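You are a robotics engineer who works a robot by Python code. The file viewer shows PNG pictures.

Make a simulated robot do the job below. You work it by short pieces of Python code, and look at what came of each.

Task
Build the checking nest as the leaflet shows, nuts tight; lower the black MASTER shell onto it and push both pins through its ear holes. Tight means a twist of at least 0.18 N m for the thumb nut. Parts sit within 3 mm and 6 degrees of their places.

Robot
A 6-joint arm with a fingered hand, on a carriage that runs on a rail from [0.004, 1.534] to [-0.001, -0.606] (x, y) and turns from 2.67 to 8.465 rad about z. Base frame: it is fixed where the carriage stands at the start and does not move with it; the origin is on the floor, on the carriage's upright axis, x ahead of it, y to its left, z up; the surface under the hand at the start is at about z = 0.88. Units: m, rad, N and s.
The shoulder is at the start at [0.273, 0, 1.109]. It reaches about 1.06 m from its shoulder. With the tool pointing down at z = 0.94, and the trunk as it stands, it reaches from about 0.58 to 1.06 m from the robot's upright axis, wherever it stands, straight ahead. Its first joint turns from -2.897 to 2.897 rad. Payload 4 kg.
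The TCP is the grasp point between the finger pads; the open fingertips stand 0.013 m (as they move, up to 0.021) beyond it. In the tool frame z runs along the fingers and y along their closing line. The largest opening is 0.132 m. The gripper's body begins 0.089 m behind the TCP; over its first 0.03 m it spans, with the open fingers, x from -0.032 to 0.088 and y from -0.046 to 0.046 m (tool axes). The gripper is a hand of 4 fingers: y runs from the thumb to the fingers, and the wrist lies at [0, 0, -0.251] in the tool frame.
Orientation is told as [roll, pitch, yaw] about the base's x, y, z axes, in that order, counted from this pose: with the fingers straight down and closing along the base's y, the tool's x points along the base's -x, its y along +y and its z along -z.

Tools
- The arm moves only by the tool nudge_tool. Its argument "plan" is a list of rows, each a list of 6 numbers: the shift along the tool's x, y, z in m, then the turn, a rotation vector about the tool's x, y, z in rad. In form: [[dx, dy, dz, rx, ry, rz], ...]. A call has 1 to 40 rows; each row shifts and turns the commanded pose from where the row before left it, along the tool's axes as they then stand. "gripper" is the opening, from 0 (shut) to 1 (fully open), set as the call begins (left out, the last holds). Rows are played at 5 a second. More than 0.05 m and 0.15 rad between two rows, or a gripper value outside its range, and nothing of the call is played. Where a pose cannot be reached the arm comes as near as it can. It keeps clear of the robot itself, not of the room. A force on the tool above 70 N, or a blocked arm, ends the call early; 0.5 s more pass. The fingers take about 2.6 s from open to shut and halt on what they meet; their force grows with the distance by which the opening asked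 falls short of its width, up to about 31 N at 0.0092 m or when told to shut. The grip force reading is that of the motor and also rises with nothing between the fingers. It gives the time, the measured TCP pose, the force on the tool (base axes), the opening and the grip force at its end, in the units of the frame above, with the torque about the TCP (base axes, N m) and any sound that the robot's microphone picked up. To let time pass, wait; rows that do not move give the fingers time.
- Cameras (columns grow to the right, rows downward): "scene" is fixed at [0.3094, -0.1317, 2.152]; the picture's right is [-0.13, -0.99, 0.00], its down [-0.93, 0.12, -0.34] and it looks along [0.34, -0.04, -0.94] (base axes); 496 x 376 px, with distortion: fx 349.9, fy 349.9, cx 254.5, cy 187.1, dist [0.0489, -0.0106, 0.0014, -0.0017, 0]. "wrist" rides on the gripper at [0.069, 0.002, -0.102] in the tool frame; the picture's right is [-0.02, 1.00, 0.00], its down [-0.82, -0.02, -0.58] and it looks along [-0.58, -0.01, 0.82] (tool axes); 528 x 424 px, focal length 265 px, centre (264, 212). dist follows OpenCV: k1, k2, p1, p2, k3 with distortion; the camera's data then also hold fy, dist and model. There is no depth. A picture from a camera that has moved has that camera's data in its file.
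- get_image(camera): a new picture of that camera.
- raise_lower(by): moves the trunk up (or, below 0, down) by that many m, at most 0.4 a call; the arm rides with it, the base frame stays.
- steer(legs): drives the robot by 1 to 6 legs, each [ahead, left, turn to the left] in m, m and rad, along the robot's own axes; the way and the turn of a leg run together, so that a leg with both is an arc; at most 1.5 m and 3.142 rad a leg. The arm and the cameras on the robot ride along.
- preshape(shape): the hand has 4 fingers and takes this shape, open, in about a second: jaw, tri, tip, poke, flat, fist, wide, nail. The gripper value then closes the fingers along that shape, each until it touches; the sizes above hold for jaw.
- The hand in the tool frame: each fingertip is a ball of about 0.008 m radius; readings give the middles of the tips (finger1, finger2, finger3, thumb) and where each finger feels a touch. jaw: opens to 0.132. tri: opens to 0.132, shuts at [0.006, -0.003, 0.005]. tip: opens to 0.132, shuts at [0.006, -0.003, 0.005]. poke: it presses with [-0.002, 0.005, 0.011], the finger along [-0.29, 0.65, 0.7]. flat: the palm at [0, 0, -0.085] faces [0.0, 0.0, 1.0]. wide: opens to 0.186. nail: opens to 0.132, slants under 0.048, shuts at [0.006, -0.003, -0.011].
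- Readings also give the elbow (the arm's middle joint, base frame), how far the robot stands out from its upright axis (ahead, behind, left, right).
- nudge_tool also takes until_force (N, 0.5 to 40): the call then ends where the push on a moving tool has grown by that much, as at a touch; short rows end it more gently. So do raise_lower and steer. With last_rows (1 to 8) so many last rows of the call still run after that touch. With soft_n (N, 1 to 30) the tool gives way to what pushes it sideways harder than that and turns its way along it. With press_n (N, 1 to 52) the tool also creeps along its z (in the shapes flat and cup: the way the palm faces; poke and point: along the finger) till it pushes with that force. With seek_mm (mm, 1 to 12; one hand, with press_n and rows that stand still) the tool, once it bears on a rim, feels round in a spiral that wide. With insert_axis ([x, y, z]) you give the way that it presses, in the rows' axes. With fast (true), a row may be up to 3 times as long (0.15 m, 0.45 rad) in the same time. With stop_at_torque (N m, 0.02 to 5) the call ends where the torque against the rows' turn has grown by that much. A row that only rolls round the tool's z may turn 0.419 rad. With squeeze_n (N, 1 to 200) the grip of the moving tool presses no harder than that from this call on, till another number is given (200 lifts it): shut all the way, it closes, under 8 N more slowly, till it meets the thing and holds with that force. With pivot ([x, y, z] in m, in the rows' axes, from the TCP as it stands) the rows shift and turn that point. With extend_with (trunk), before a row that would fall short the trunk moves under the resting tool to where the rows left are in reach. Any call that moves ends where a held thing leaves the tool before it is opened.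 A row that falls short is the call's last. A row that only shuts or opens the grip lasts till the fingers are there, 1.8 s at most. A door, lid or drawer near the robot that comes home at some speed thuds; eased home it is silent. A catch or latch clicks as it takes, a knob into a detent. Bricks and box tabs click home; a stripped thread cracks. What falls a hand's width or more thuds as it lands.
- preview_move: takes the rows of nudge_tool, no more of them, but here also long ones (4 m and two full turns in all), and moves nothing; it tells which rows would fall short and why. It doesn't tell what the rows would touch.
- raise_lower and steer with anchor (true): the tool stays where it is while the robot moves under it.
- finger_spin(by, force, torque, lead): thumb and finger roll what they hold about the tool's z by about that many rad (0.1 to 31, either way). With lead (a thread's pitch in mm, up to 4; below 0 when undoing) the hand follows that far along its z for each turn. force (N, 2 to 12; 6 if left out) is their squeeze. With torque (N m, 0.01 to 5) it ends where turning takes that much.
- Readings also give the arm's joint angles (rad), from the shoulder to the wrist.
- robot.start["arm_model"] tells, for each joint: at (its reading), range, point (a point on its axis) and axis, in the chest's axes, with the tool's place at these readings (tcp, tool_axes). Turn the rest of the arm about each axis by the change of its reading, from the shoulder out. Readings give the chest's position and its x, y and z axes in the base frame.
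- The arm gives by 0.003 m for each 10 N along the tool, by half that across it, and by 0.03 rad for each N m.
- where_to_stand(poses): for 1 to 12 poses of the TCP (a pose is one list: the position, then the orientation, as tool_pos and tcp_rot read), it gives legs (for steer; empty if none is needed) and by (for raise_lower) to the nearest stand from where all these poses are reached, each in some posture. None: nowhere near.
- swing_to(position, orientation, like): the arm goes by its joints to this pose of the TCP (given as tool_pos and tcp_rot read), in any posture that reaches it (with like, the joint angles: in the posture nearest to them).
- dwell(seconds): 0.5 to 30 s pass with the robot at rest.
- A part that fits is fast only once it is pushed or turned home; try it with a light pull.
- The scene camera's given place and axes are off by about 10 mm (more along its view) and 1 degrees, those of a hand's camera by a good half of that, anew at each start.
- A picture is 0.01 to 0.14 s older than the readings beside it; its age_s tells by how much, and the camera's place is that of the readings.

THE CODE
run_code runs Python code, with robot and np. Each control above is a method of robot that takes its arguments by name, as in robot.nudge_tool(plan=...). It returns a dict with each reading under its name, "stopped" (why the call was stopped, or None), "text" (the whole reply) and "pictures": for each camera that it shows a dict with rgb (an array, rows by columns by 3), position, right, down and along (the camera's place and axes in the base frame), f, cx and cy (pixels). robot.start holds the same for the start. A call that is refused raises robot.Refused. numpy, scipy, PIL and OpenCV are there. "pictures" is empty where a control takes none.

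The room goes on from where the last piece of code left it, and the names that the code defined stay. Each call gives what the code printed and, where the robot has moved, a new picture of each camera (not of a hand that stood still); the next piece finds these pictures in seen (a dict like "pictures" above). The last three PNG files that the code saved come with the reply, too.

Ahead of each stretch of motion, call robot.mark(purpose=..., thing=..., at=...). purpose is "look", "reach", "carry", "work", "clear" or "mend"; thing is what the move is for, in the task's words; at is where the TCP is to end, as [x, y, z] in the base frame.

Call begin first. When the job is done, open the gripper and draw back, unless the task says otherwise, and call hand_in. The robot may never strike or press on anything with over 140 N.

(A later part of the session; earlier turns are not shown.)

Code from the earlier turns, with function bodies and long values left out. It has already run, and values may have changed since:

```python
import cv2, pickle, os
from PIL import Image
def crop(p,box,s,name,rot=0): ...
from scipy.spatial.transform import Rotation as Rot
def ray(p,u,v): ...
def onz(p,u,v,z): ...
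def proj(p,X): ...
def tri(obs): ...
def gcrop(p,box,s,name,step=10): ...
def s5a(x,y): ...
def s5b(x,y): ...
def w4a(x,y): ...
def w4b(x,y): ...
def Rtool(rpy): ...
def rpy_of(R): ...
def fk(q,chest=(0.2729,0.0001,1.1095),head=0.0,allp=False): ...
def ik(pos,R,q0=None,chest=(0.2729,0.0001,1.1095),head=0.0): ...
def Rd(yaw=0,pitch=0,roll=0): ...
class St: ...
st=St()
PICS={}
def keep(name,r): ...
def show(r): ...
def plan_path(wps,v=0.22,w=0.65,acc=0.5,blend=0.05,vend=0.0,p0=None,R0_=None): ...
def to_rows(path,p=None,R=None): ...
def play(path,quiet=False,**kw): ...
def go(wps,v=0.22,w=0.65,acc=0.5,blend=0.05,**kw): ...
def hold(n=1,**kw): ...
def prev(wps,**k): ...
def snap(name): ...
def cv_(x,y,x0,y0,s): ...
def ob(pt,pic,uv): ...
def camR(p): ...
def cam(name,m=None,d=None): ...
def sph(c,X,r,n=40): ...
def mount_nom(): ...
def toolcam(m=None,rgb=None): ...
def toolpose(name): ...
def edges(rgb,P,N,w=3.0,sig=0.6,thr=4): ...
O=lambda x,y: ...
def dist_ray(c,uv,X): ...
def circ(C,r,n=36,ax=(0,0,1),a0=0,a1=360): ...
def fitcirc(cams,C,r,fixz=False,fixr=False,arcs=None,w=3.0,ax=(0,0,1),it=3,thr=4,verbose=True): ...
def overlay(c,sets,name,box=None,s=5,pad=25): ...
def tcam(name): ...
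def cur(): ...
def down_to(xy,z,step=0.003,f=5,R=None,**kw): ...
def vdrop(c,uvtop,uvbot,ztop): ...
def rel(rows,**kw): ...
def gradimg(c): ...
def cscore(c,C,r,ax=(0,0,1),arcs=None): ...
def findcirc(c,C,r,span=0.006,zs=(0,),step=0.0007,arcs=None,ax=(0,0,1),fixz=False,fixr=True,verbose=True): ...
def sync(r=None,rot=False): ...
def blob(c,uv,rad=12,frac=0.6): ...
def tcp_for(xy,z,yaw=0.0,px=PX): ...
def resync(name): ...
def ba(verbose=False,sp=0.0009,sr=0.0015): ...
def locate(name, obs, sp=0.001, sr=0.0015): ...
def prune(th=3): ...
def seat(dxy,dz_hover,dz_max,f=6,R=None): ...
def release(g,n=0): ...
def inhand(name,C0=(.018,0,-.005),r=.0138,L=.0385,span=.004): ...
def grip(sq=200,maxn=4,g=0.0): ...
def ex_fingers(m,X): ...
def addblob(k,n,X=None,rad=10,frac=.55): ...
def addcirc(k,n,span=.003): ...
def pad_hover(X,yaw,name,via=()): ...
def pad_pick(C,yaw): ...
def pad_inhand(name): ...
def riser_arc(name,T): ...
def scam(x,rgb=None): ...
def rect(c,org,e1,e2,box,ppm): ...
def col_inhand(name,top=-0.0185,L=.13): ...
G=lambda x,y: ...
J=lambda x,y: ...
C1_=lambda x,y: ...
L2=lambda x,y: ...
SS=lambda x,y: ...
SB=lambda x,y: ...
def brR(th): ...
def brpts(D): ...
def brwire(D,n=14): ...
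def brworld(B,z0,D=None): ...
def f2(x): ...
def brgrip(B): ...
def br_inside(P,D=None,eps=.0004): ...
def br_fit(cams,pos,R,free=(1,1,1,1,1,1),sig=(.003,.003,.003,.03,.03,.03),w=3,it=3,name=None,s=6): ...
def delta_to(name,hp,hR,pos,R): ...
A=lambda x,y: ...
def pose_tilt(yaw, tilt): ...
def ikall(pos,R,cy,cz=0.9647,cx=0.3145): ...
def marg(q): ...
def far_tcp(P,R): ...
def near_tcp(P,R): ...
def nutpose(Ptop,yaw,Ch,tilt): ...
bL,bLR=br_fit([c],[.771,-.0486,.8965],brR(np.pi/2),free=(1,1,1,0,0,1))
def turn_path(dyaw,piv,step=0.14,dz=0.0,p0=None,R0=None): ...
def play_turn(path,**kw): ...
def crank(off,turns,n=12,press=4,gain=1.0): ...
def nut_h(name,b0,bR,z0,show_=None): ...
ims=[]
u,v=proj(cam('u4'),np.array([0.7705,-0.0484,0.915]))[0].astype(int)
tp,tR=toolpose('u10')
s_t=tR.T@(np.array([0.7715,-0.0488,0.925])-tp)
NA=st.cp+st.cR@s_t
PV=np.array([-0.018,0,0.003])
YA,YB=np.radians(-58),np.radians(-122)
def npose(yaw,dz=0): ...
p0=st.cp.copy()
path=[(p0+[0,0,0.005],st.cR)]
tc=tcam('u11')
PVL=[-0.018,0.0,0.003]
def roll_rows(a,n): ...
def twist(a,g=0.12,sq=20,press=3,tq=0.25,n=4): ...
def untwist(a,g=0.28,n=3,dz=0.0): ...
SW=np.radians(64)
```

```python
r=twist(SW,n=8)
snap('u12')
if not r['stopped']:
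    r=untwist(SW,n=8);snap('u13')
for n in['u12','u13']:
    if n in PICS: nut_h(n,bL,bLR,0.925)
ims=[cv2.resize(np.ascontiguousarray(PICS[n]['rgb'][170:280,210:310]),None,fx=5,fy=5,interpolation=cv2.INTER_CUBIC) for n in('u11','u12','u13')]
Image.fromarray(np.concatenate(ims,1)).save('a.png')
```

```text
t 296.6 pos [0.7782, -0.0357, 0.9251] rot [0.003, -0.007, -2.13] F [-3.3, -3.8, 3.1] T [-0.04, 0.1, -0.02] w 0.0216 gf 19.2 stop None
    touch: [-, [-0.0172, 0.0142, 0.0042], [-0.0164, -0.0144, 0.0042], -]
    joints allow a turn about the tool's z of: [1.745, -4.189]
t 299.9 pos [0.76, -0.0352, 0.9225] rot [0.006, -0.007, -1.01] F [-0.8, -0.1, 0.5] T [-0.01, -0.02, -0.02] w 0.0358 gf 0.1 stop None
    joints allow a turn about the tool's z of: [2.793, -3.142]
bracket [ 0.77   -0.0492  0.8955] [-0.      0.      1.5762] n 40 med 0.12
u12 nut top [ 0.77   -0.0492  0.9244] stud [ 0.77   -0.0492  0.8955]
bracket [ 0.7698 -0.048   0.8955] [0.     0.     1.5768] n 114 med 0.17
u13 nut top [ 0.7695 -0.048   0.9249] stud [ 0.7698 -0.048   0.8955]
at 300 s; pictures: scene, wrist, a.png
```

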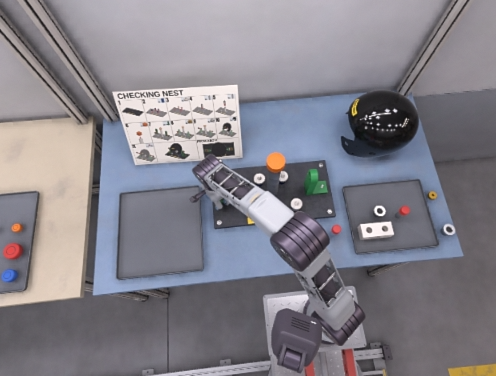

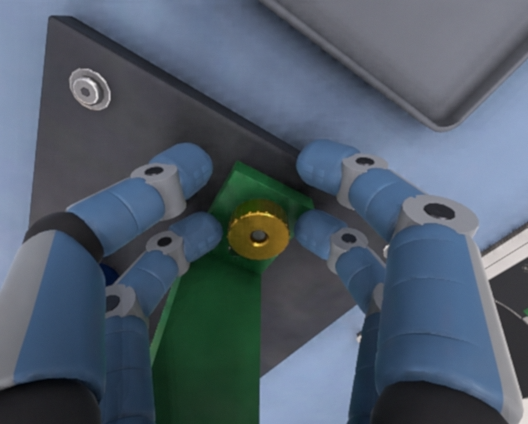

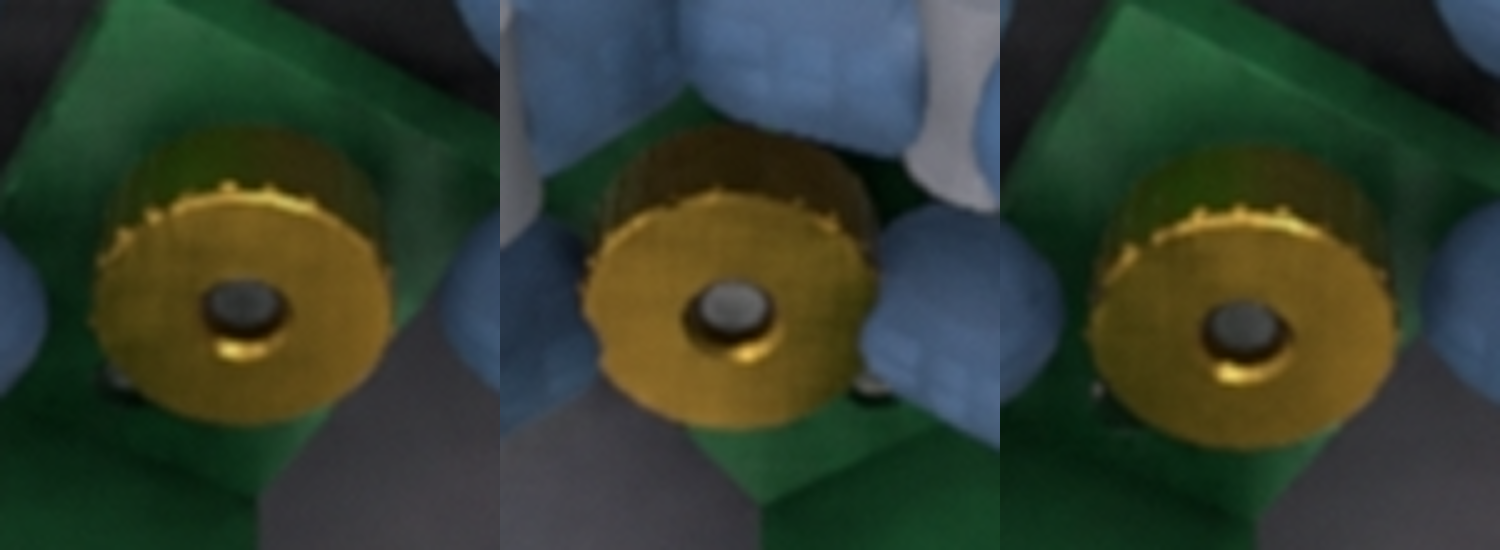

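```python
tp,tR=toolpose('u13');s_t=tR.T@(np.array([0.7697,-0.048,0.9249])-tp);print('nut in tool',s_t,tp)
PVL=[float(s_t[0]),float(s_t[1]),0.003]
def stroke(a,push=0.0012,drop=0.0,sq=12,g0=0.15,g1=0.27,tq=0.2,n=8,back=True):
    rows=[[0]*6]+[[0,0,float(push/3 if k<3 else 0),0,0,float(a/n)] for k in range(n)]
    r=robot.nudge_tool(plan=rows,gripper=g0,squeeze_n=sq,pivot=PVL,stop_at_torque=tq);st.last=r
    R=Rtool(r['tcp_rot']);F=np.array(r['contact_force']);Tz=r['torque'][2]-np.cross(R@PVL,F)[2]
    print('twist',r['clock'],r['tool_pos'],r['tcp_rot'][2],'Ft',(R.T@F).round(1),'Tz',round(Tz,3),'gf',r['finger_force'],r['stopped'],[l for l in r['text'].split('\n') if 'sound' in l or 'heard' in l])
    if r['stopped'] or not back: return False
    rows=[[0,0,float(-push),0,0,0]]+[[0,0,float(drop/n),0,0,float(-a/n)]]*n
    r=robot.nudge_tool(plan=rows,gripper=g1,pivot=PVL);st.last=r
    print('  back',r['clock'],r['tool_pos'],r['tcp_rot'][2],r['contact_force'],r['stopped'])
    return not r['stopped']
for i in range(4):
    if not stroke(SW): break
snap('u14');nut_h('u14',bL,bLR,0.924)
ims=[cv2.resize(np.ascontiguousarray(PICS[n]['rgb'][170:280,210:310]),None,fx=5,fy=5,interpolation=cv2.INTER_CUBIC) for n in('u13','u14')]
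Image.fromarray(np.concatenate(ims,1)).save('a.png')
```

```text
nut in tool [-0.017   0.0011 -0.0017] [ 0.7598 -0.0342  0.9231]
twist 302.6 [0.7793, -0.0321, 0.9232] -2.129 Ft [-2.8 -0.3 -0.4] Tz 0.038 gf 0.0 None []
  back 305.0 [0.76, -0.0337, 0.9238] -1.012 [-0.7, -0.1, -0.4] None
twist 307.9 [0.7798, -0.0344, 0.9236] -2.13 Ft [-1.9  0.6 -2.6] Tz 0.042 gf 0.0 None []
  back 310.4 [0.761, -0.0336, 0.9251] -1.01 [0.3, -1.1, -0.7] None
twist 313.1 [0.7797, -0.033, 0.9234] -2.133 Ft [ 0.9  0.1 -0.3] Tz 0.038 gf 0.1 None []
  back 315.4 [0.7619, -0.0333, 0.9251] -1.008 [0.0, 0.2, 0.2] None
twist 318.6 [0.7791, -0.0336, 0.923] -2.132 Ft [-3.4  1.4  0.1] Tz 0.09 gf 0.0 None []
  back 320.9 [0.761, -0.0339, 0.9235] -1.012 [-1.1, 0.2, 0.8] None
bracket [ 0.7705 -0.0492  0.8955] [-0.      0.      1.5804] n 124 med 0.21
u14 nut top [ 0.7702 -0.0492  0.9246] stud [ 0.7705 -0.0492  0.8955]
at 321 s; pictures: scene, wrist, a.png
```

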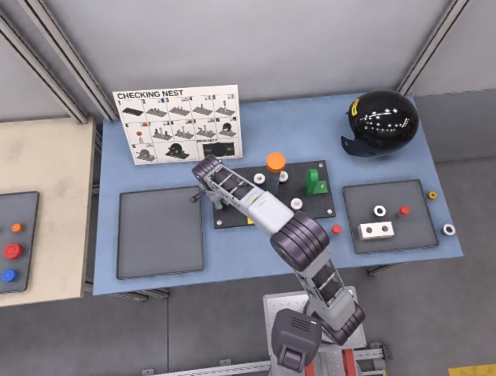

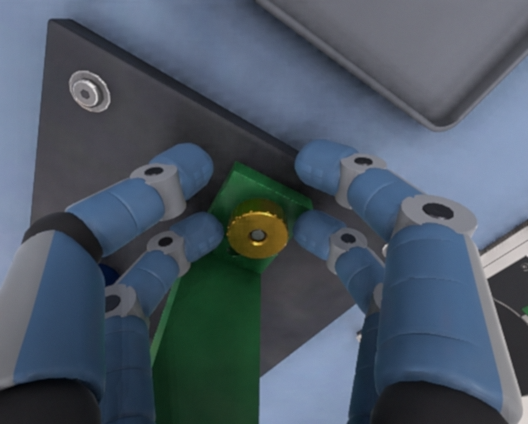

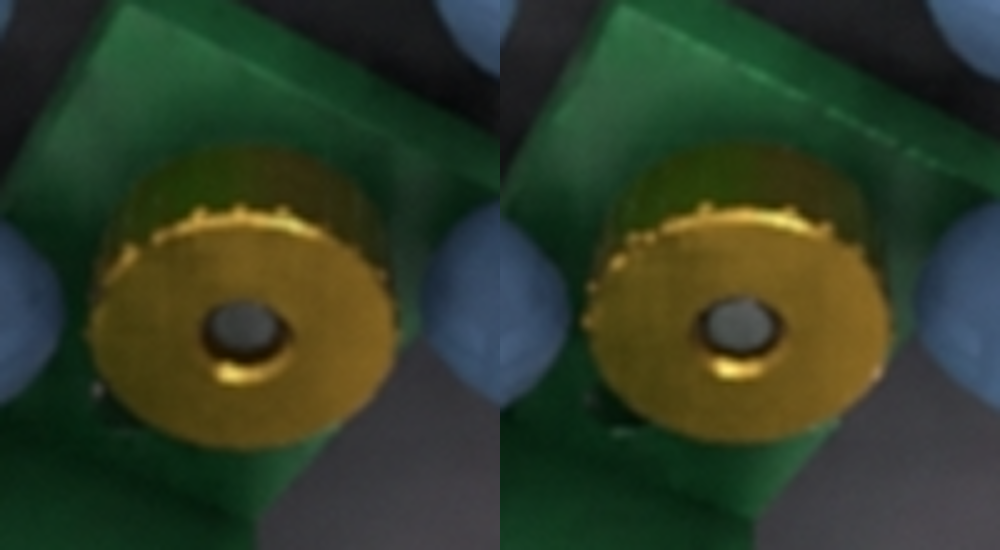

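```python
def stroke(a,push=0.001,drop=0.0,sq=20,g0=0.10,g1=0.27,tq=0.2,n=8,back=True,pic=None,pre=0.0):
    rows=[[0,0,float(pre),0,0,0]]*(1 if pre else 0)+[[0]*6]+[[0,0,float(push/3 if k<3 else 0),0,0,float(a/n)] for k in range(n)]
    r=robot.nudge_tool(plan=rows,gripper=g0,squeeze_n=sq,pivot=PVL,stop_at_torque=tq);st.last=r
    R=Rtool(r['tcp_rot']);F=np.array(r['contact_force']);Tz=r['torque'][2]-np.cross(R@PVL,F)[2]
    print('twist',r['clock'],r['tool_pos'],r['tcp_rot'][2],'Ft',(R.T@F).round(1),'Tz',round(Tz,3),'gf',r['finger_force'],'w',r['grip_width'],r['stopped'],[l for l in r['text'].split('\n') if 'sound' in l or 'heard' in l or 'touch:' in l])
    if pic: snap(pic);print(r['fingertips'])
    if r['stopped'] or not back: return False
    rows=[[0]*6]+[[0,0,float(drop/n-(push/3 if k<3 else 0)),0,0,float(-a/n)] for k in range(n)]
    r=robot.nudge_tool(plan=rows,gripper=g1,pivot=PVL);st.last=r
    print('  back',r['clock'],r['tool_pos'],r['tcp_rot'][2],r['contact_force'],r['stopped'])
    return not r['stopped']
tp,tR=toolpose('u14');s_t=tR.T@(np.array([0.7703,-0.0492,0.9246])-tp);print('nut in tool',s_t,tp)
PVL=[-0.0177,0.0006,0.003]
stroke(SW,pre=-0.001,pic='u15')
snap('u16');nut_h('u16',bL,bLR,0.924)
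ims=[cv2.resize(np.ascontiguousarray(PICS[n]['rgb'][170:280,210:310]),None,fx=5,fy=5,interpolation=cv2.INTER_CUBIC) for n in('u14','u15','u16')]
Image.fromarray(np.concatenate(ims,1)).save('a.png')
```

```text
nut in tool [-0.018   0.0005  0.0001] [ 0.7604 -0.0342  0.9246]
twist 328.2 [0.7784, -0.0339, 0.9231] -2.131 Ft [-1.7 -0.9  2.9] Tz 0.006 gf 20.2 w 0.0212 None ['touch: [-, [-0.0175, 0.0146, 0.0036], [-0.0167, -0.0154, 0.004], -]']
[[0.0181, 0.0034, -0.0014], [-0.0181, 0.0193, 0.005], [-0.0181, -0.0195, 0.0041], [0.0179, -0.0088, 0.0008]]
  back 331.4 [0.7607, -0.0338, 0.9255] -1.013 [-0.2, 0.3, 0.3] None
bracket [ 0.7701 -0.0486  0.8955] [-0.     -0.      1.5762] n 126 med 0.18
u16 nut top [ 0.7698 -0.0486  0.9238] stud [ 0.7701 -0.0486  0.8955]
at 331 s; pictures: scene, wrist, a.png
```

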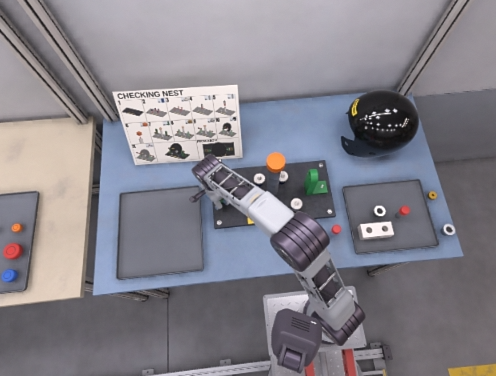

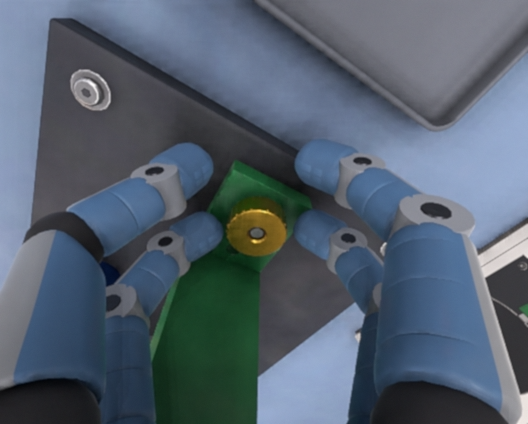

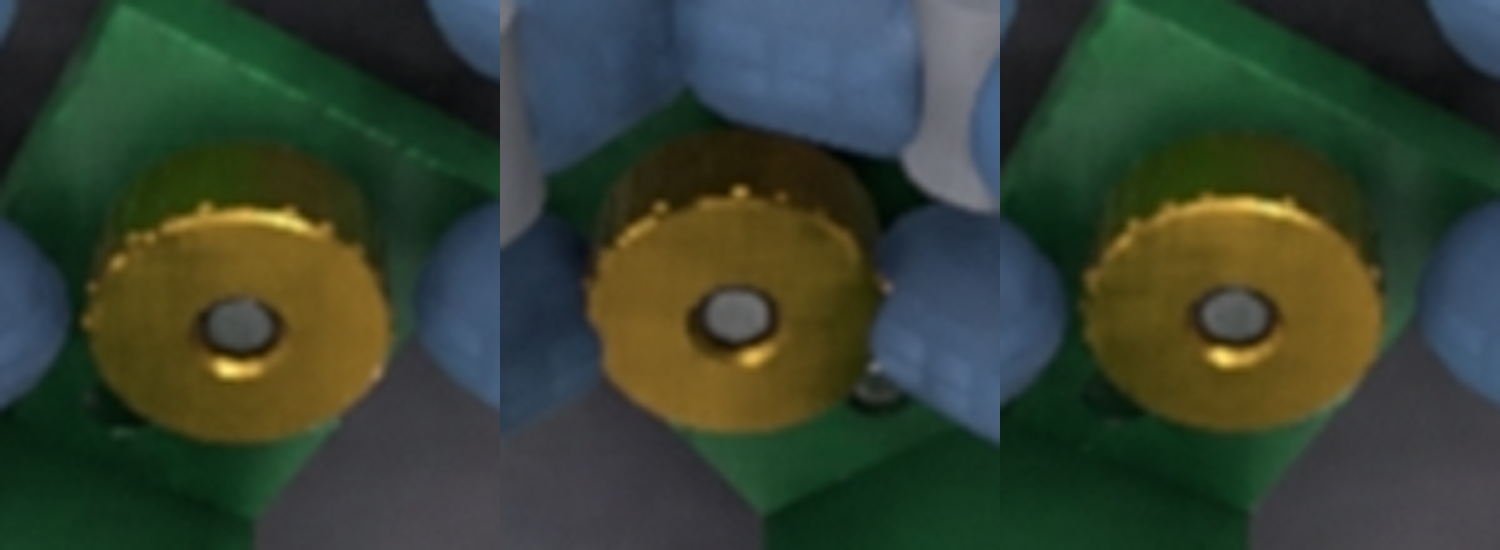

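```python
import io,contextlib
def nh(name,b,bR,z):
    with contextlib.redirect_stdout(io.StringIO()): h=nut_h(name,b,bR,z)
    return h
hz=0.9238
for i in range(6):
    ok=stroke(SW,push=0.0006,drop=0.0002,tq=0.2)
    if not ok: break
    snap('v%d'%i);hz=nh('v%d'%i,bL,bLR,hz);print('   nut top',round(hz,4),'tcp',toolpose('v%d'%i)[0][2].round(4))
snap('u17');gcrop(cam('u17'),(180,130,350,300),6,'a.png')
```

```text
twist 338.5 [0.78, -0.0328, 0.9249] -2.139 Ft [-1.3 -2.6  1.1] Tz 0.027 gf 16.6 w 0.0181 None ['touch: [-, [-0.0178, 0.0128, 0.0051], [-0.0194, -0.016, 0.005], -]']
  back 341.4 [0.7596, -0.0354, 0.9264] -1.008 [-0.1, 0.1, -0.3] None
   nut top 0.923 tcp 0.9242
twist 345.4 [0.7789, -0.0345, 0.9261] -2.137 Ft [-4.6 -1.3 -1.5] Tz 0.006 gf 14.5 w 0.0176 None ['touch: [-, [-0.0192, 0.0132, 0.0051], [-0.0173, -0.0153, 0.0051], -]']
  back 348.6 [0.7605, -0.0344, 0.9248] -1.012 [0.4, 0.0, -1.2] None
   nut top 0.924 tcp 0.9248
twist 355.7 [0.7794, -0.0335, 0.9234] -2.132 Ft [-4.1 -3.1  1.8] Tz 0.058 gf 14.9 w 0.0175 None ['touch: [-, [-0.0192, 0.0146, 0.0054], [-0.0187, -0.0144, 0.0037], -]']
  back 359.5 [0.7604, -0.034, 0.9239] -1.012 [0.8, -0.4, 0.1] None
   nut top 0.9233 tcp 0.9251
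twist 362.6 [0.7784, -0.0351, 0.9228] -2.127 Ft [-4.3 -0.3  2. ] Tz 0.007 gf 13.1 w 0.0166 None ['touch: [-, [-0.017, 0.0146, 0.0052], [-0.0171, -0.0149, 0.005], -]']
  back 365.9 [0.7617, -0.0338, 0.9248] -1.014 [0.7, 0.2, 0.5] None
   nut top 0.9229 tcp 0.9242
twist 373.0 [0.7792, -0.0346, 0.9234] -2.132 Ft [-4.6 -1.   2.1] Tz 0.0 gf 16.2 w 0.0179 None ['touch: [-, [-0.018, 0.014, 0.0055], [-0.0188, -0.0147, 0.0049], -]']
  back 376.3 [0.7615, -0.0331, 0.9264] -1.014 [-0.5, 0.3, 1.0] None
   nut top 0.923 tcp 0.9255
twist 380.2 [0.7794, -0.0343, 0.9252] -2.132 Ft [-0.3  0.3  0.5] Tz 0.025 gf 14.4 w 0.0175 None ['touch: [-, [-0.0184, 0.0145, 0.0049], [-0.0184, -0.0142, 0.0049], -]']
  back 383.3 [0.7609, -0.0334, 0.9247] -1.015 [0.1, -0.6, 0.1] None
   nut top 0.9229 tcp 0.9255
at 383 s; pictures: scene, wrist, a.png
```

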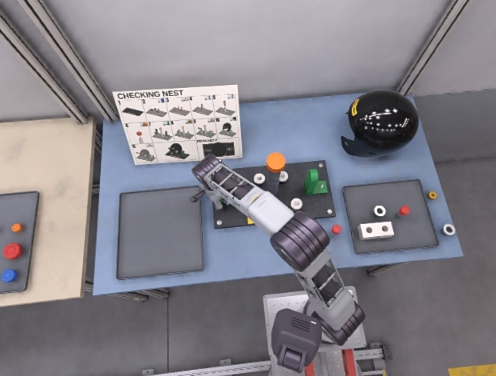

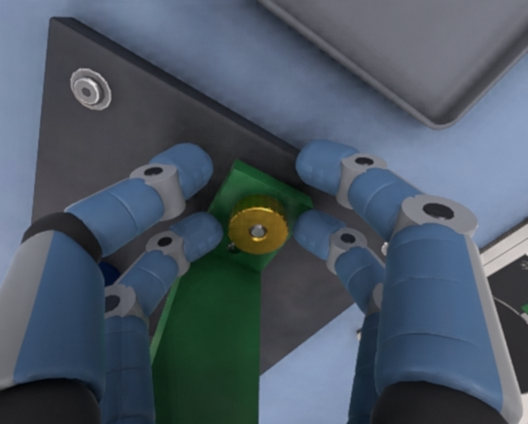

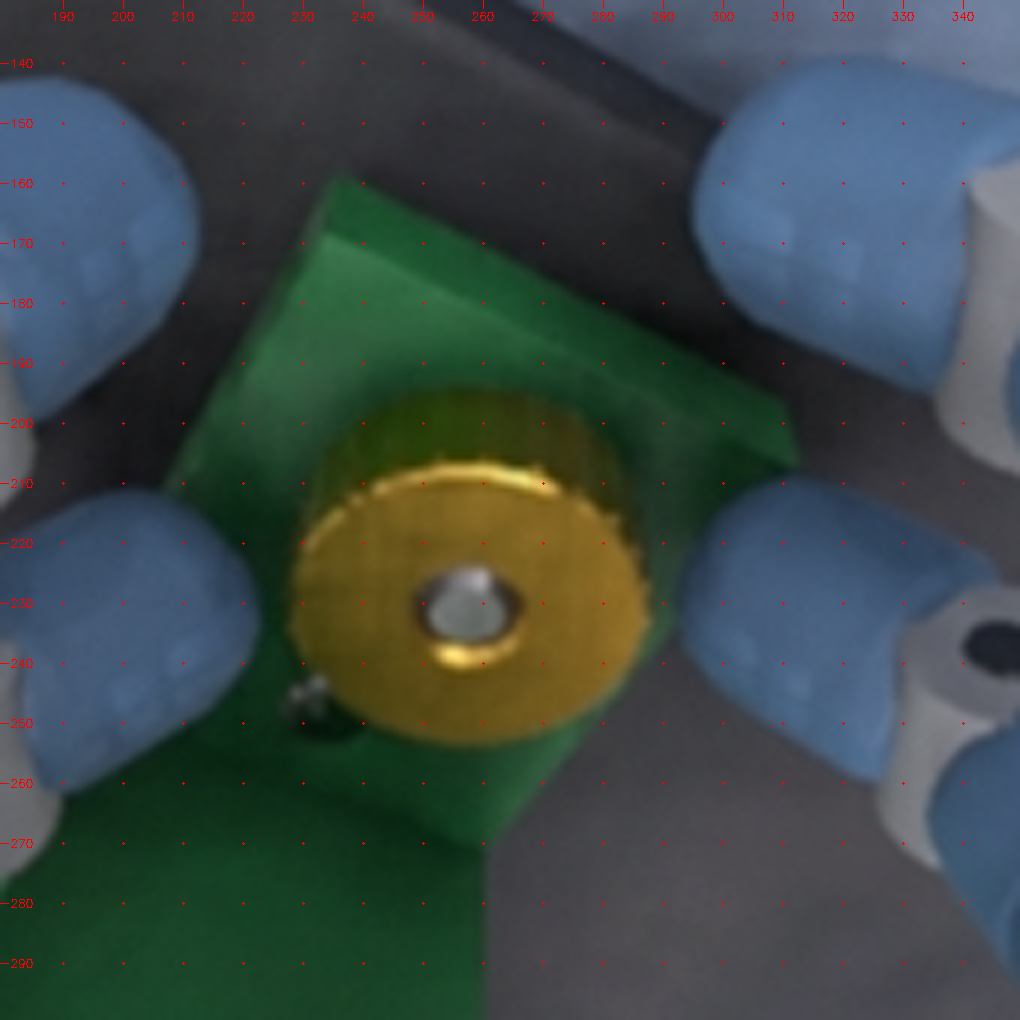

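```python
PVL=[-0.018,0.0002,0.003]
for i in range(10):
    ok=stroke(SW,push=0.0004,drop=0.0002,tq=0.2)
    if not ok: break
    if st.last['contact_force'][2]>2.5: print('tips near foot');break
snap('u18');gcrop(cam('u18'),(180,130,350,300),6,'a.png')
print(nh('u18',bL,bLR,0.921),toolpose('u18')[0])
```

```text
twist 390.4 [0.7781, -0.0336, 0.9242] -2.133 Ft [-2.7 -3.2  1.7] Tz 0.039 gf 20.3 w 0.0218 None ['touch: [-, [-0.0194, 0.0135, 0.0043], [-0.0185, -0.0146, 0.0041], -]']
  back 393.4 [0.7615, -0.0345, 0.9242] -1.01 [-0.4, 1.0, -0.5] None
twist 396.8 [0.7784, -0.0342, 0.9246] -2.129 Ft [-2.5 -2.2  1.5] Tz 0.02 gf 13.7 w 0.0171 None ['touch: [-, [-0.0177, 0.0151, 0.0048], [-0.0172, -0.0147, 0.0053], -]']
  back 399.6 [0.7602, -0.0338, 0.9254] -1.012 [-0.6, 0.4, 0.3] None
twist 404.5 [0.7792, -0.0358, 0.9247] -2.131 Ft [-1.  -2.1  1.6] Tz 0.008 gf 11.6 w 0.0169 None ['touch: [-, [-0.0182, 0.0147, 0.006], [-0.0188, -0.0145, 0.0048], -]']
  back 407.4 [0.7617, -0.0339, 0.9249] -1.013 [0.7, 0.1, -0.2] None
twist 410.9 [0.7786, -0.0344, 0.924] -2.13 Ft [-3.8  0.   2.7] Tz 0.01 gf 14.0 w 0.0174 None ['touch: [-, [-0.0185, 0.014, 0.0048], [-0.018, -0.0151, 0.0048], -]']
  back 414.1 [0.7594, -0.0348, 0.9258] -1.011 [-0.2, 0.9, 0.2] None
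twist 421.2 [0.7792, -0.0339, 0.9249] -2.13 Ft [-2.1 -3.   1. ] Tz 0.043 gf 16.8 w 0.0184 None ['touch: [-, [-0.0194, 0.0132, 0.0055], [-0.0183, -0.0149, 0.0046], -]']
  back 424.1 [0.76, -0.0357, 0.9255] -1.013 [-0.6, 0.6, 0.5] None
twist 431.2 [0.7786, -0.0344, 0.9247] -2.133 Ft [-4.2 -0.1  2.6] Tz 0.042 gf 15.3 w 0.0177 None ['touch: [-, [-0.017, 0.0146, 0.0047], [-0.0171, -0.0153, 0.0043], -]']
  back 434.5 [0.7605, -0.0345, 0.9254] -1.012 [-0.5, 0.2, 0.6] None
twist 441.7 [0.778, -0.0346, 0.9244] -2.134 Ft [-2.7  0.   0.5] Tz -0.01 gf 14.7 w 0.0178 None ['touch: [-, [-0.018, 0.0142, 0.0048], [-0.019, -0.0153, 0.0051], -]']
  back 444.8 [0.7604, -0.0321, 0.9247] -1.01 [0.2, 0.3, 0.4] None
twist 451.9 [0.7798, -0.034, 0.9254] -2.128 Ft [-0.5 -0.8 -0.2] Tz 0.025 gf 14.9 w 0.0178 None ['touch: [-, [-0.0192, 0.0142, 0.0053], [-0.0177, -0.0153, 0.0057], -]']
  back 454.8 [0.7617, -0.0344, 0.925] -1.013 [0.2, 0.5, 0.4] None
twist 461.9 [0.779, -0.0343, 0.9253] -2.132 Ft [-1.7 -2.8  0.2] Tz 0.022 gf 15.0 w 0.0177 None ['touch: [-, [-0.0188, 0.0151, 0.0048], [-0.0181, -0.014, 0.0047], -]']
  back 464.7 [0.7618, -0.0331, 0.925] -1.013 [-0.1, 0.5, 0.6] None
twist 470.5 [0.7796, -0.0342, 0.9238] -2.131 Ft [-4.  -2.   1.5] Tz 0.017 gf 14.8 w 0.0176 None ['touch: [-, [-0.0168, 0.0141, 0.0053], [-0.0166, -0.0153, 0.0054], -]']
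  back 473.9 [0.7598, -0.0325, 0.925] -1.007 [-0.3, -0.4, 0.1] None
0.9201397147652477 [ 0.7595 -0.0343  0.9251]
at 474 s; pictures: scene, wrist, a.png
```

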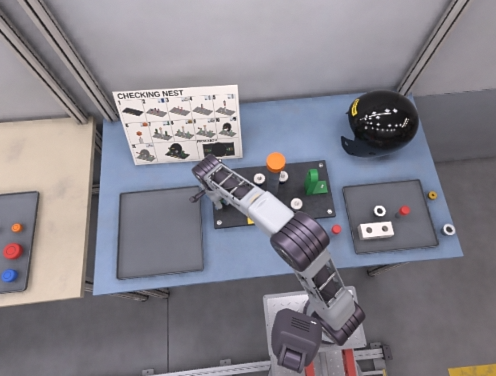

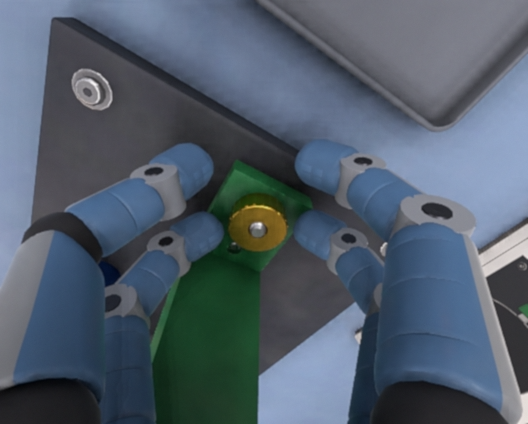

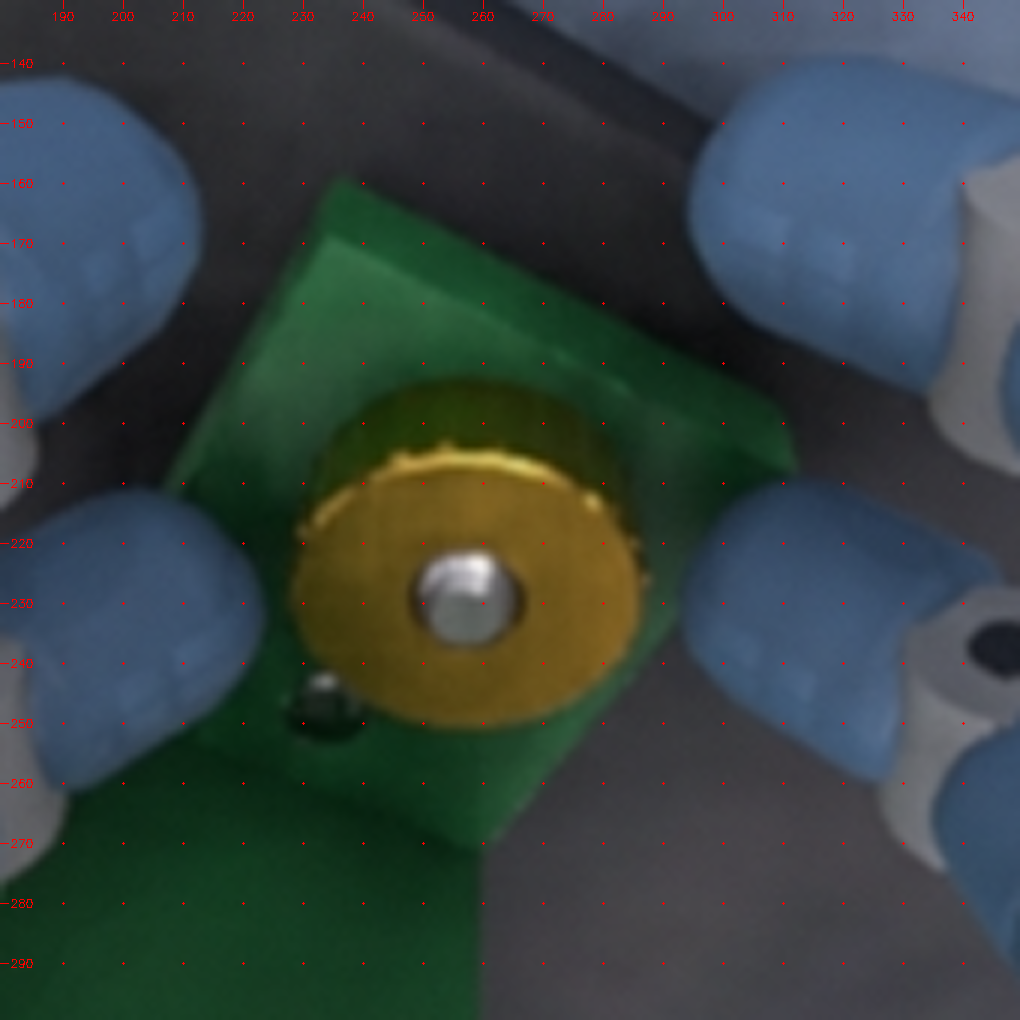

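```python
ok=stroke(SW,push=0.0,pre=0.0014,sq=30,g0=0.04,tq=0.25,n=14,back=False)
print(st.last['text'])
snap('u19');gcrop(cam('u19'),(180,130,350,300),6,'a.png')
```

```text
twist 477.6 [0.7783, -0.0338, 0.9235] -2.124 Ft [-0.  -2.6  3.9] Tz 0.286 gf 30.0 w 0.0195 None ['touch: [-, [-0.0174, 0.0135, 0.0046], [-0.0182, -0.0141, 0.0043], -]']
clock: 477.6
tool_pos: [0.7783, -0.0338, 0.9235]
tcp_rot: [0.008, -0.003, -2.124]
contact_force: [-2.2, 1.3, -3.9]
torque: [0.04, -0.02, 0.24]
grip_width: 0.0195
finger_force: 30.0
shape: tri
fingertips: [[0.0185, 0.002, -0.0015], [-0.0185, 0.019, 0.0041], [-0.0181, -0.0186, 0.0033], [0.0182, -0.0076, 0.0006]]
touch: [-, [-0.0174, 0.0135, 0.0046], [-0.0182, -0.0141, 0.0043], -]
joint angles: [-0.654, 0.489, 0.0, 1.587, -0.009, 1.068, 1.21]
elbow: [0.5022, -0.2442, 1.319]
joints allow a turn about the tool's z of: [1.745, -4.189]
trunk travel left (down, up): [-0.28, 0.348]
robot x, y, heading: [-0.0072, -0.3877, 0.004]
stands out: [0.839, 0.3, 2.149, 0.451]
chest position: [0.3151, -0.3869, 0.9659]
chest axes: [[1.0, -0.0019, -0.0001], [0.0019, 1.0, -0.0001], [0.0001, 0.0001, 1.0]]
at 478 s; pictures: scene, wrist, a.png
```

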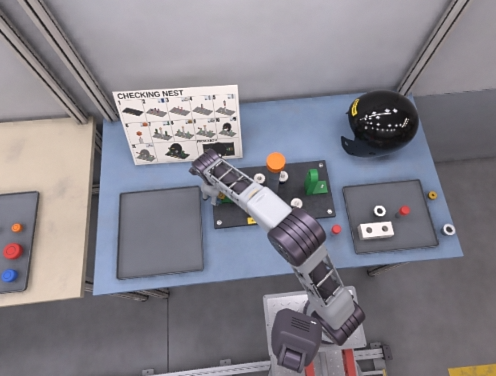

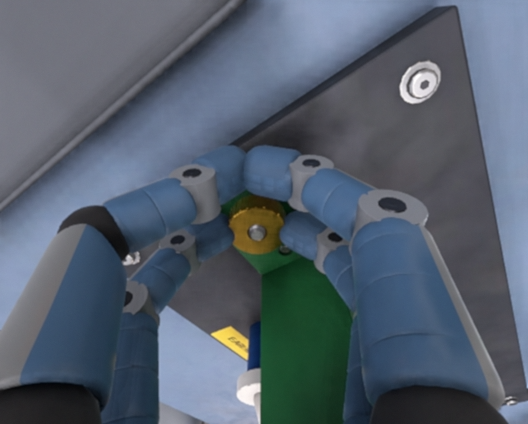

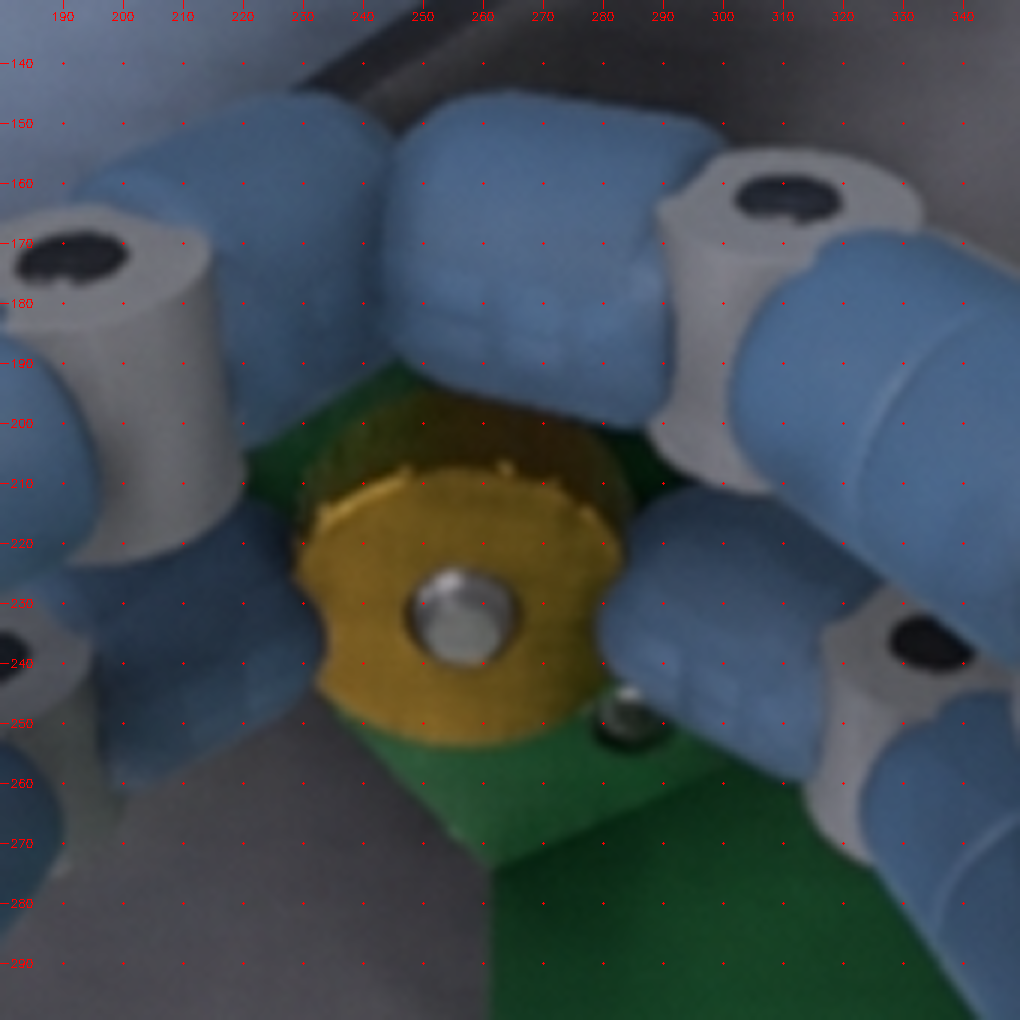

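```python
SR=np.array([0.769,-0.4278,0.925])
for cy in[-0.2,-0.12,-0.08,-0.05]:
    out=[]
    for yw in(-238,-270,-302):
        R=Rd(np.radians(yw));az=-np.arctan2(-0.446-cy,0.454)
        q,e=ik(far_tcp(SR,R),R,np.array([az,.4,1.6,0,1,np.clip(-np.pi/2-az-np.radians(yw),-3,3)]),chest=(0.315,cy,0.966));out.append((q.round(2).tolist(),round(e,4)))
    print(cy,out)
R=Rd(np.radians(-270));print(ikall(far_tcp([0.699,-0.840,0.889],R),R,-0.387))
for cy in(-0.08,-0.2,-0.387):
    q,e=ik(far_tcp(SR,R),R,np.array([.5,.4,1.6,0,1,2.5]),chest=(0.315,cy,0.966));print(cy,fk(q,(0.315,cy,0.966),allp=True)[2].round(3).tolist())
```

```text
-0.2 [([0.48, 0.35, 1.78, -0.0, 1.0, 2.1], np.float64(0.0)), ([0.5, 0.34, 1.81, -0.0, 1.0, 2.65], np.float64(0.0)), ([0.57, 0.31, 1.85, 0.1, 0.97, 3.0], np.float64(0.0359))]
-0.12 [([0.61, 0.44, 1.64, -0.0, 1.06, 1.97], np.float64(0.0)), ([0.62, 0.43, 1.66, -0.0, 1.05, 2.52], np.float64(0.0)), ([0.65, 0.41, 1.7, 0.04, 1.03, 3.0], np.float64(0.0134))]
-0.08 [([0.66, 0.5, 1.56, -0.0, 1.09, 1.92], np.float64(0.0)), ([0.68, 0.48, 1.58, -0.0, 1.08, 2.46], np.float64(0.0)), ([0.69, 0.46, 1.61, 0.01, 1.07, 3.0], np.float64(0.0026))]
-0.05 [([0.7, 0.54, 1.48, -0.0, 1.12, 1.88], np.float64(0.0)), ([0.72, 0.53, 1.5, -0.0, 1.11, 2.42], np.float64(0.0)), ([0.72, 0.51, 1.54, -0.0, 1.1, 2.98], np.float64(0.0))]
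[array([ 0.8865,  0.571 ,  1.5266, -0.0001,  1.0438,  2.2553])]
-0.08 [[0.315, -0.08, 0.804], [0.315, -0.08, 0.966], [0.496, -0.226, 1.323], [0.593, -0.304, 1.302], [0.769, -0.446, 1.181], [0.769, -0.446, 1.111]]
-0.2 [[0.315, -0.2, 0.804], [0.315, -0.2, 0.966], [0.472, -0.285, 1.352], [0.58, -0.344, 1.32], [0.769, -0.446, 1.181], [0.769, -0.446, 1.111]]
-0.387 [[0.315, -0.387, 0.804], [0.315, -0.387, 0.966], [0.445, -0.404, 1.371], [0.564, -0.42, 1.332], [0.769, -0.448, 1.181], [0.769, -0.447, 1.111]]
at 478 s; pictures: none, as the robot has not moved
```

```python
sync(rot=True);print(st.cp,rpy_of(st.cR))
st.cR=Rd(rpy_of(st.cR)[2])@Rot.from_rotvec([0,0,0]).as_matrix() if False else st.cR
robot.mark(purpose='clear',thing='thumb nut',at=[0.77,-0.02,0.99])
release(0.33)
Rn=Rd(np.radians(-270));ph=far_tcp([0.699,-0.840,0.889],Rn)+[0,0,0.05]
p0=st.cp.copy()
wps=[(p0+[0.002,0.006,0.025],st.cR),(np.array([0.765,-0.008,0.99]),Rd(np.radians(-122))),(np.array([0.63,-0.05,1.04]),Rd(np.radians(-135))),(np.array([0.615,-0.45,1.05]),Rd(np.radians(-205))),(ph+[0,0,0.06],Rd(np.radians(-268))),(ph,Rn)]
path=plan_path(wps,v=0.24,w=0.7)
print(len(path),robot.preview_move(plan=to_rows(path)[:40])['text'])
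robot.mark(purpose='reach',thing='thumb nut',at=(ph-[0,0,0.05]).tolist())
r=play(path)
snap('w1');resync('w1');c=cam('w1')
C,rr=findcirc(c,[0.699,-0.840,0.892],0.015,span=0.01,fixz=True)
overlay(c,[circ(C,0.015,40)],'a.png',s=6,pad=30)
```

```text
[ 0.7783 -0.0338  0.9235] [ 0.008 -0.003 -2.124]
26 every row is in reach
fingertips at the last pose, as now bent (base frame): [[0.666, -0.876, 0.938], [0.666, -0.84, 0.938], [0.726, -0.84, 0.938], [0.726, -0.876, 0.938]]
t 485.2 pos [0.6982, -0.8567, 0.9435] rot [-0.002, -0.005, 1.561] F [0.1, 0.2, -0.8] T [0.02, 0.01, -0.04] w 0.0435 gf 0.0 stop None
    joints allow a turn about the tool's z of: [0.698, -5.236]
circle [ 0.6976 -0.8375  0.892 ] dia 0.03 med 0.13 n 47
a.png box (206, 135, 312, 235) s 6
at 485 s; pictures: scene, wrist, a.png
```

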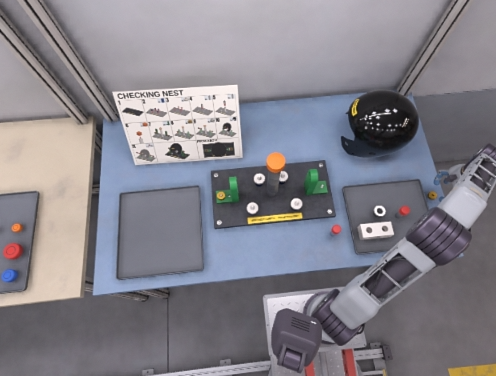

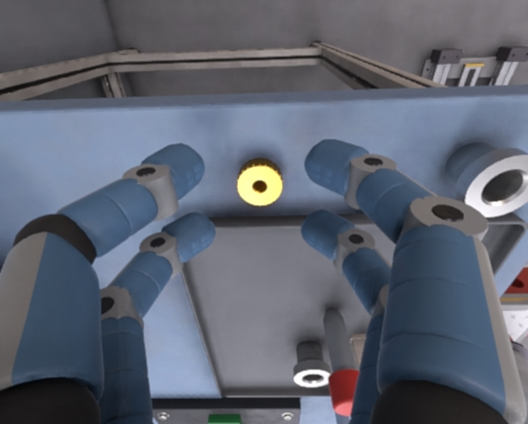

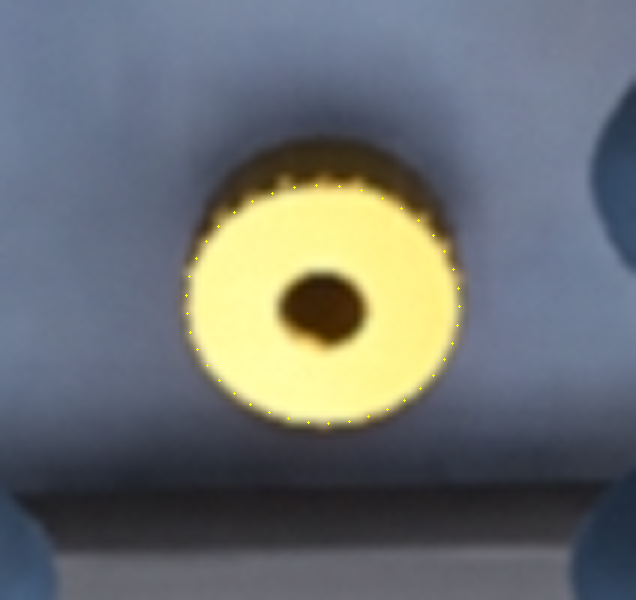

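```python
tp,tR=toolpose('w1');d=far_tcp([0.6976,-0.8375,0.889],Rn)-tp+np.array([0,0.0003,0]);tgt=st.cp+d;print(tgt)
path=plan_path([(np.r_[tgt[:2],0.915],Rn),(np.r_[tgt[:2],0.901],Rn)],v=0.12)
play(path,gripper=0.30)
r=down_to(tgt[:2],0.890,step=0.002,f=3,R=Rn)
r=robot.nudge_tool(plan=[[0]*6]*2,gripper=0.10,squeeze_n=200,press_n=3);st.last=r;show(r);sync()
snap('w2');gcrop(cam('w2'),(180,130,350,300),6,'a.png')
```

```text
[ 0.6978 -0.8549  0.8936]
t 486.2 pos [0.6967, -0.8582, 0.9008] rot [-0.001, 0.004, 1.572] F [0.4, -0.1, 0.5] T [0.01, 0.0, 0.01] w 0.0389 gf 0.1 stop None
    joints allow a turn about the tool's z of: [0.698, -5.236]
t 487.7 pos [0.6964, -0.8558, 0.8955] rot [-0.002, 0.004, 1.572] F [-0.2, -0.5, 0.7] T [-0.02, 0.01, 0.03] w 0.0392 gf 0.1 stop stopped in row 5: the force on the tool changed by as much as was asked; the commanded pose now lies on the row's line, as far along as the tool got
    joints allow a turn about the tool's z of: [0.698, -5.236]
    stopped in row 5: the force on the tool changed by as much as was asked; the commanded pose now lies on the row's line, as far along as the tool got
t 493.0 pos [0.6963, -0.8558, 0.8953] rot [-0.002, 0.004, 1.572] F [-0.1, -1.4, -0.9] T [0.01, -0.02, 0.03] w 0.0218 gf 29.1 stop None
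    mean force: [-0.08, -0.48, -1.01]
    touch: [-, [-0.0182, 0.0138, 0.0045], [-0.018, -0.0141, 0.0047], -]
    joints allow a turn about the tool's z of: [0.698, -5.236]
at 493 s; pictures: scene, wrist, a.png
```

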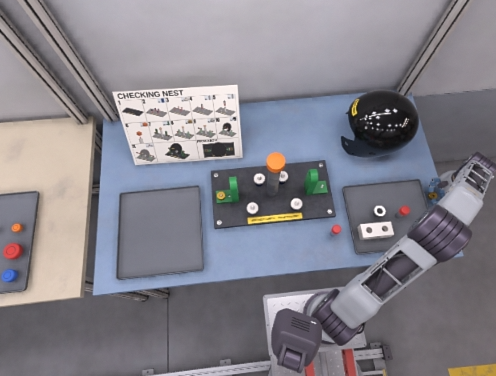

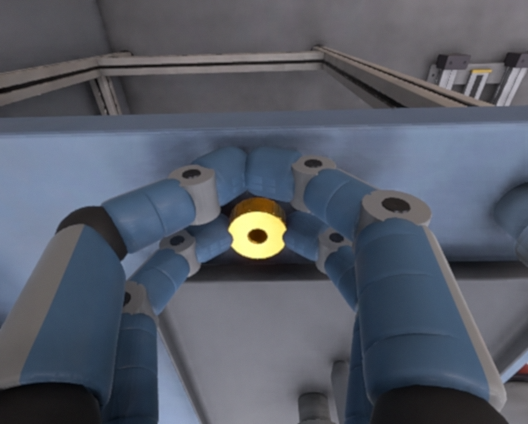

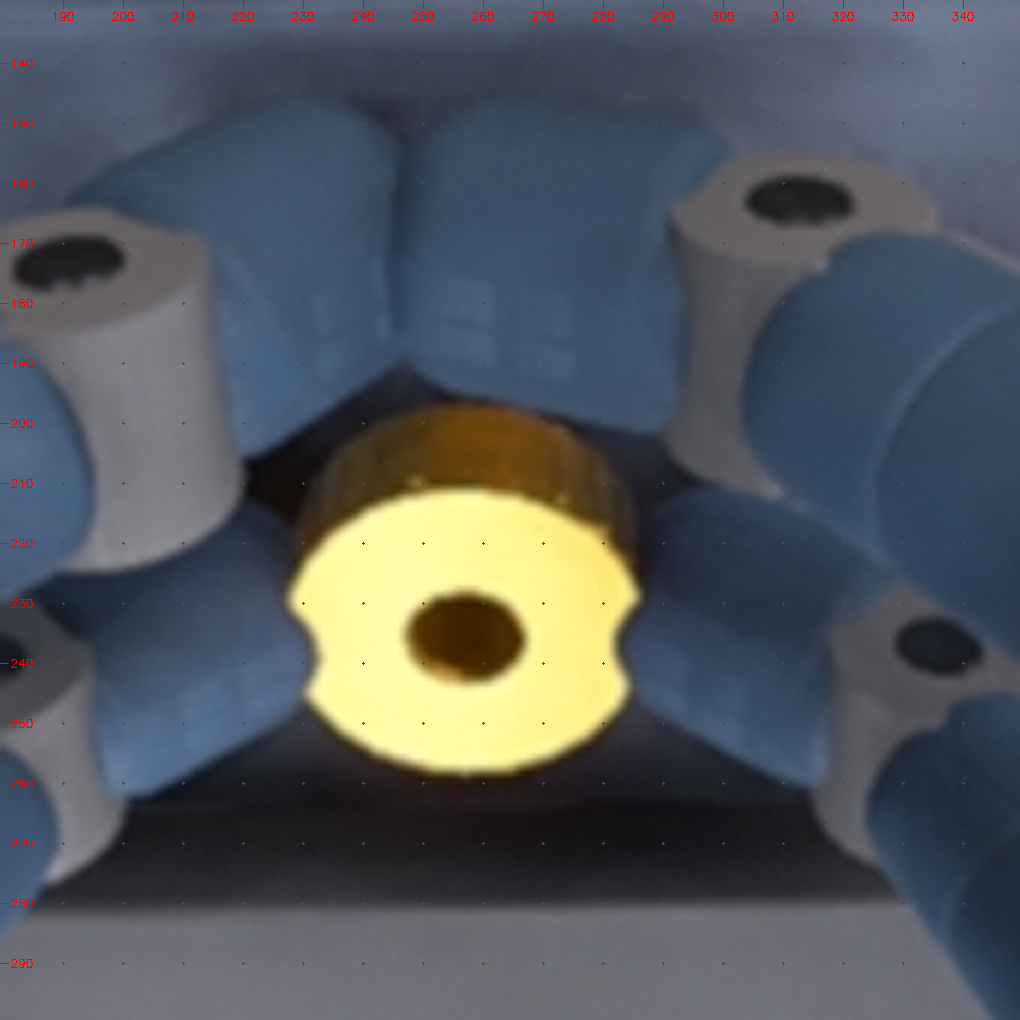

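```python
robot.mark(purpose='carry',thing='thumb nut',at=[0.769,-0.446,0.93])
p0=st.cp.copy()
r=go([(p0+[0,0,0.03],Rn),(p0+[0.0,0.005,0.105],Rn)],v=0.18)
r=robot.steer(legs=[[0,0.337,0]]);st.last=r;show(r);print(r['text'])
sync();snap('w3');resync('w3');c=cam('w3');tc=tcam('w3')
gcrop(c,(180,130,350,300),6,'a.png')
```

```text
t 494.5 pos [0.6975, -0.8497, 1.0006] rot [-0.002, 0.004, 1.572] F [-0.4, -0.5, -0.3] T [-0.01, 0.02, 0.02] w 0.0218 gf 29.5 stop None
    touch: [-, [-0.0178, 0.0141, 0.0034], [-0.0179, -0.0138, 0.0041], -]
    joints allow a turn about the tool's z of: [0.698, -5.236]
t 496.6 pos [0.6976, -0.513, 0.9994] rot [-0.002, 0.005, 1.572] F [-0.9, 0.6, -0.3] T [-0.03, -0.05, 0.0] w 0.0218 gf 29.3 stop None
    touch: [-, [-0.0175, 0.0135, 0.004], [-0.0183, -0.0146, 0.0051], -]
clock: 496.6
tool_pos: [0.6976, -0.513, 0.9994]
tcp_rot: [-0.002, 0.005, 1.572]
contact_force: [-0.9, 0.6, -0.3]
torque: [-0.03, -0.05, 0.0]
grip_width: 0.0218
finger_force: 29.3
shape: tri
fingertips: [[0.018, 0.0026, -0.0025], [-0.0179, 0.0194, 0.004], [-0.0183, -0.0188, 0.0047], [0.0179, -0.0067, -0.0004]]
touch: [-, [-0.0175, 0.0135, 0.004], [-0.0183, -0.0146, 0.0051], -]
joint angles: [0.878, 0.473, 0.0, 1.398, -0.002, 1.265, 2.26]
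elbow: [0.4606, -0.2246, 1.3223]
trunk travel left (down, up): [-0.28, 0.348]
robot x, y, heading: [-0.0002, -0.048, -0.003]
stands out: [0.758, 0.3, 1.813, 0.787]
chest position: [0.3155, -0.0502, 0.9648]
chest axes: [[1.0, -0.0018, 0.0], [0.0018, 1.0, -0.0004], [0.0, 0.0004, 1.0]]
at 497 s; pictures: scene, wrist, a.png
```

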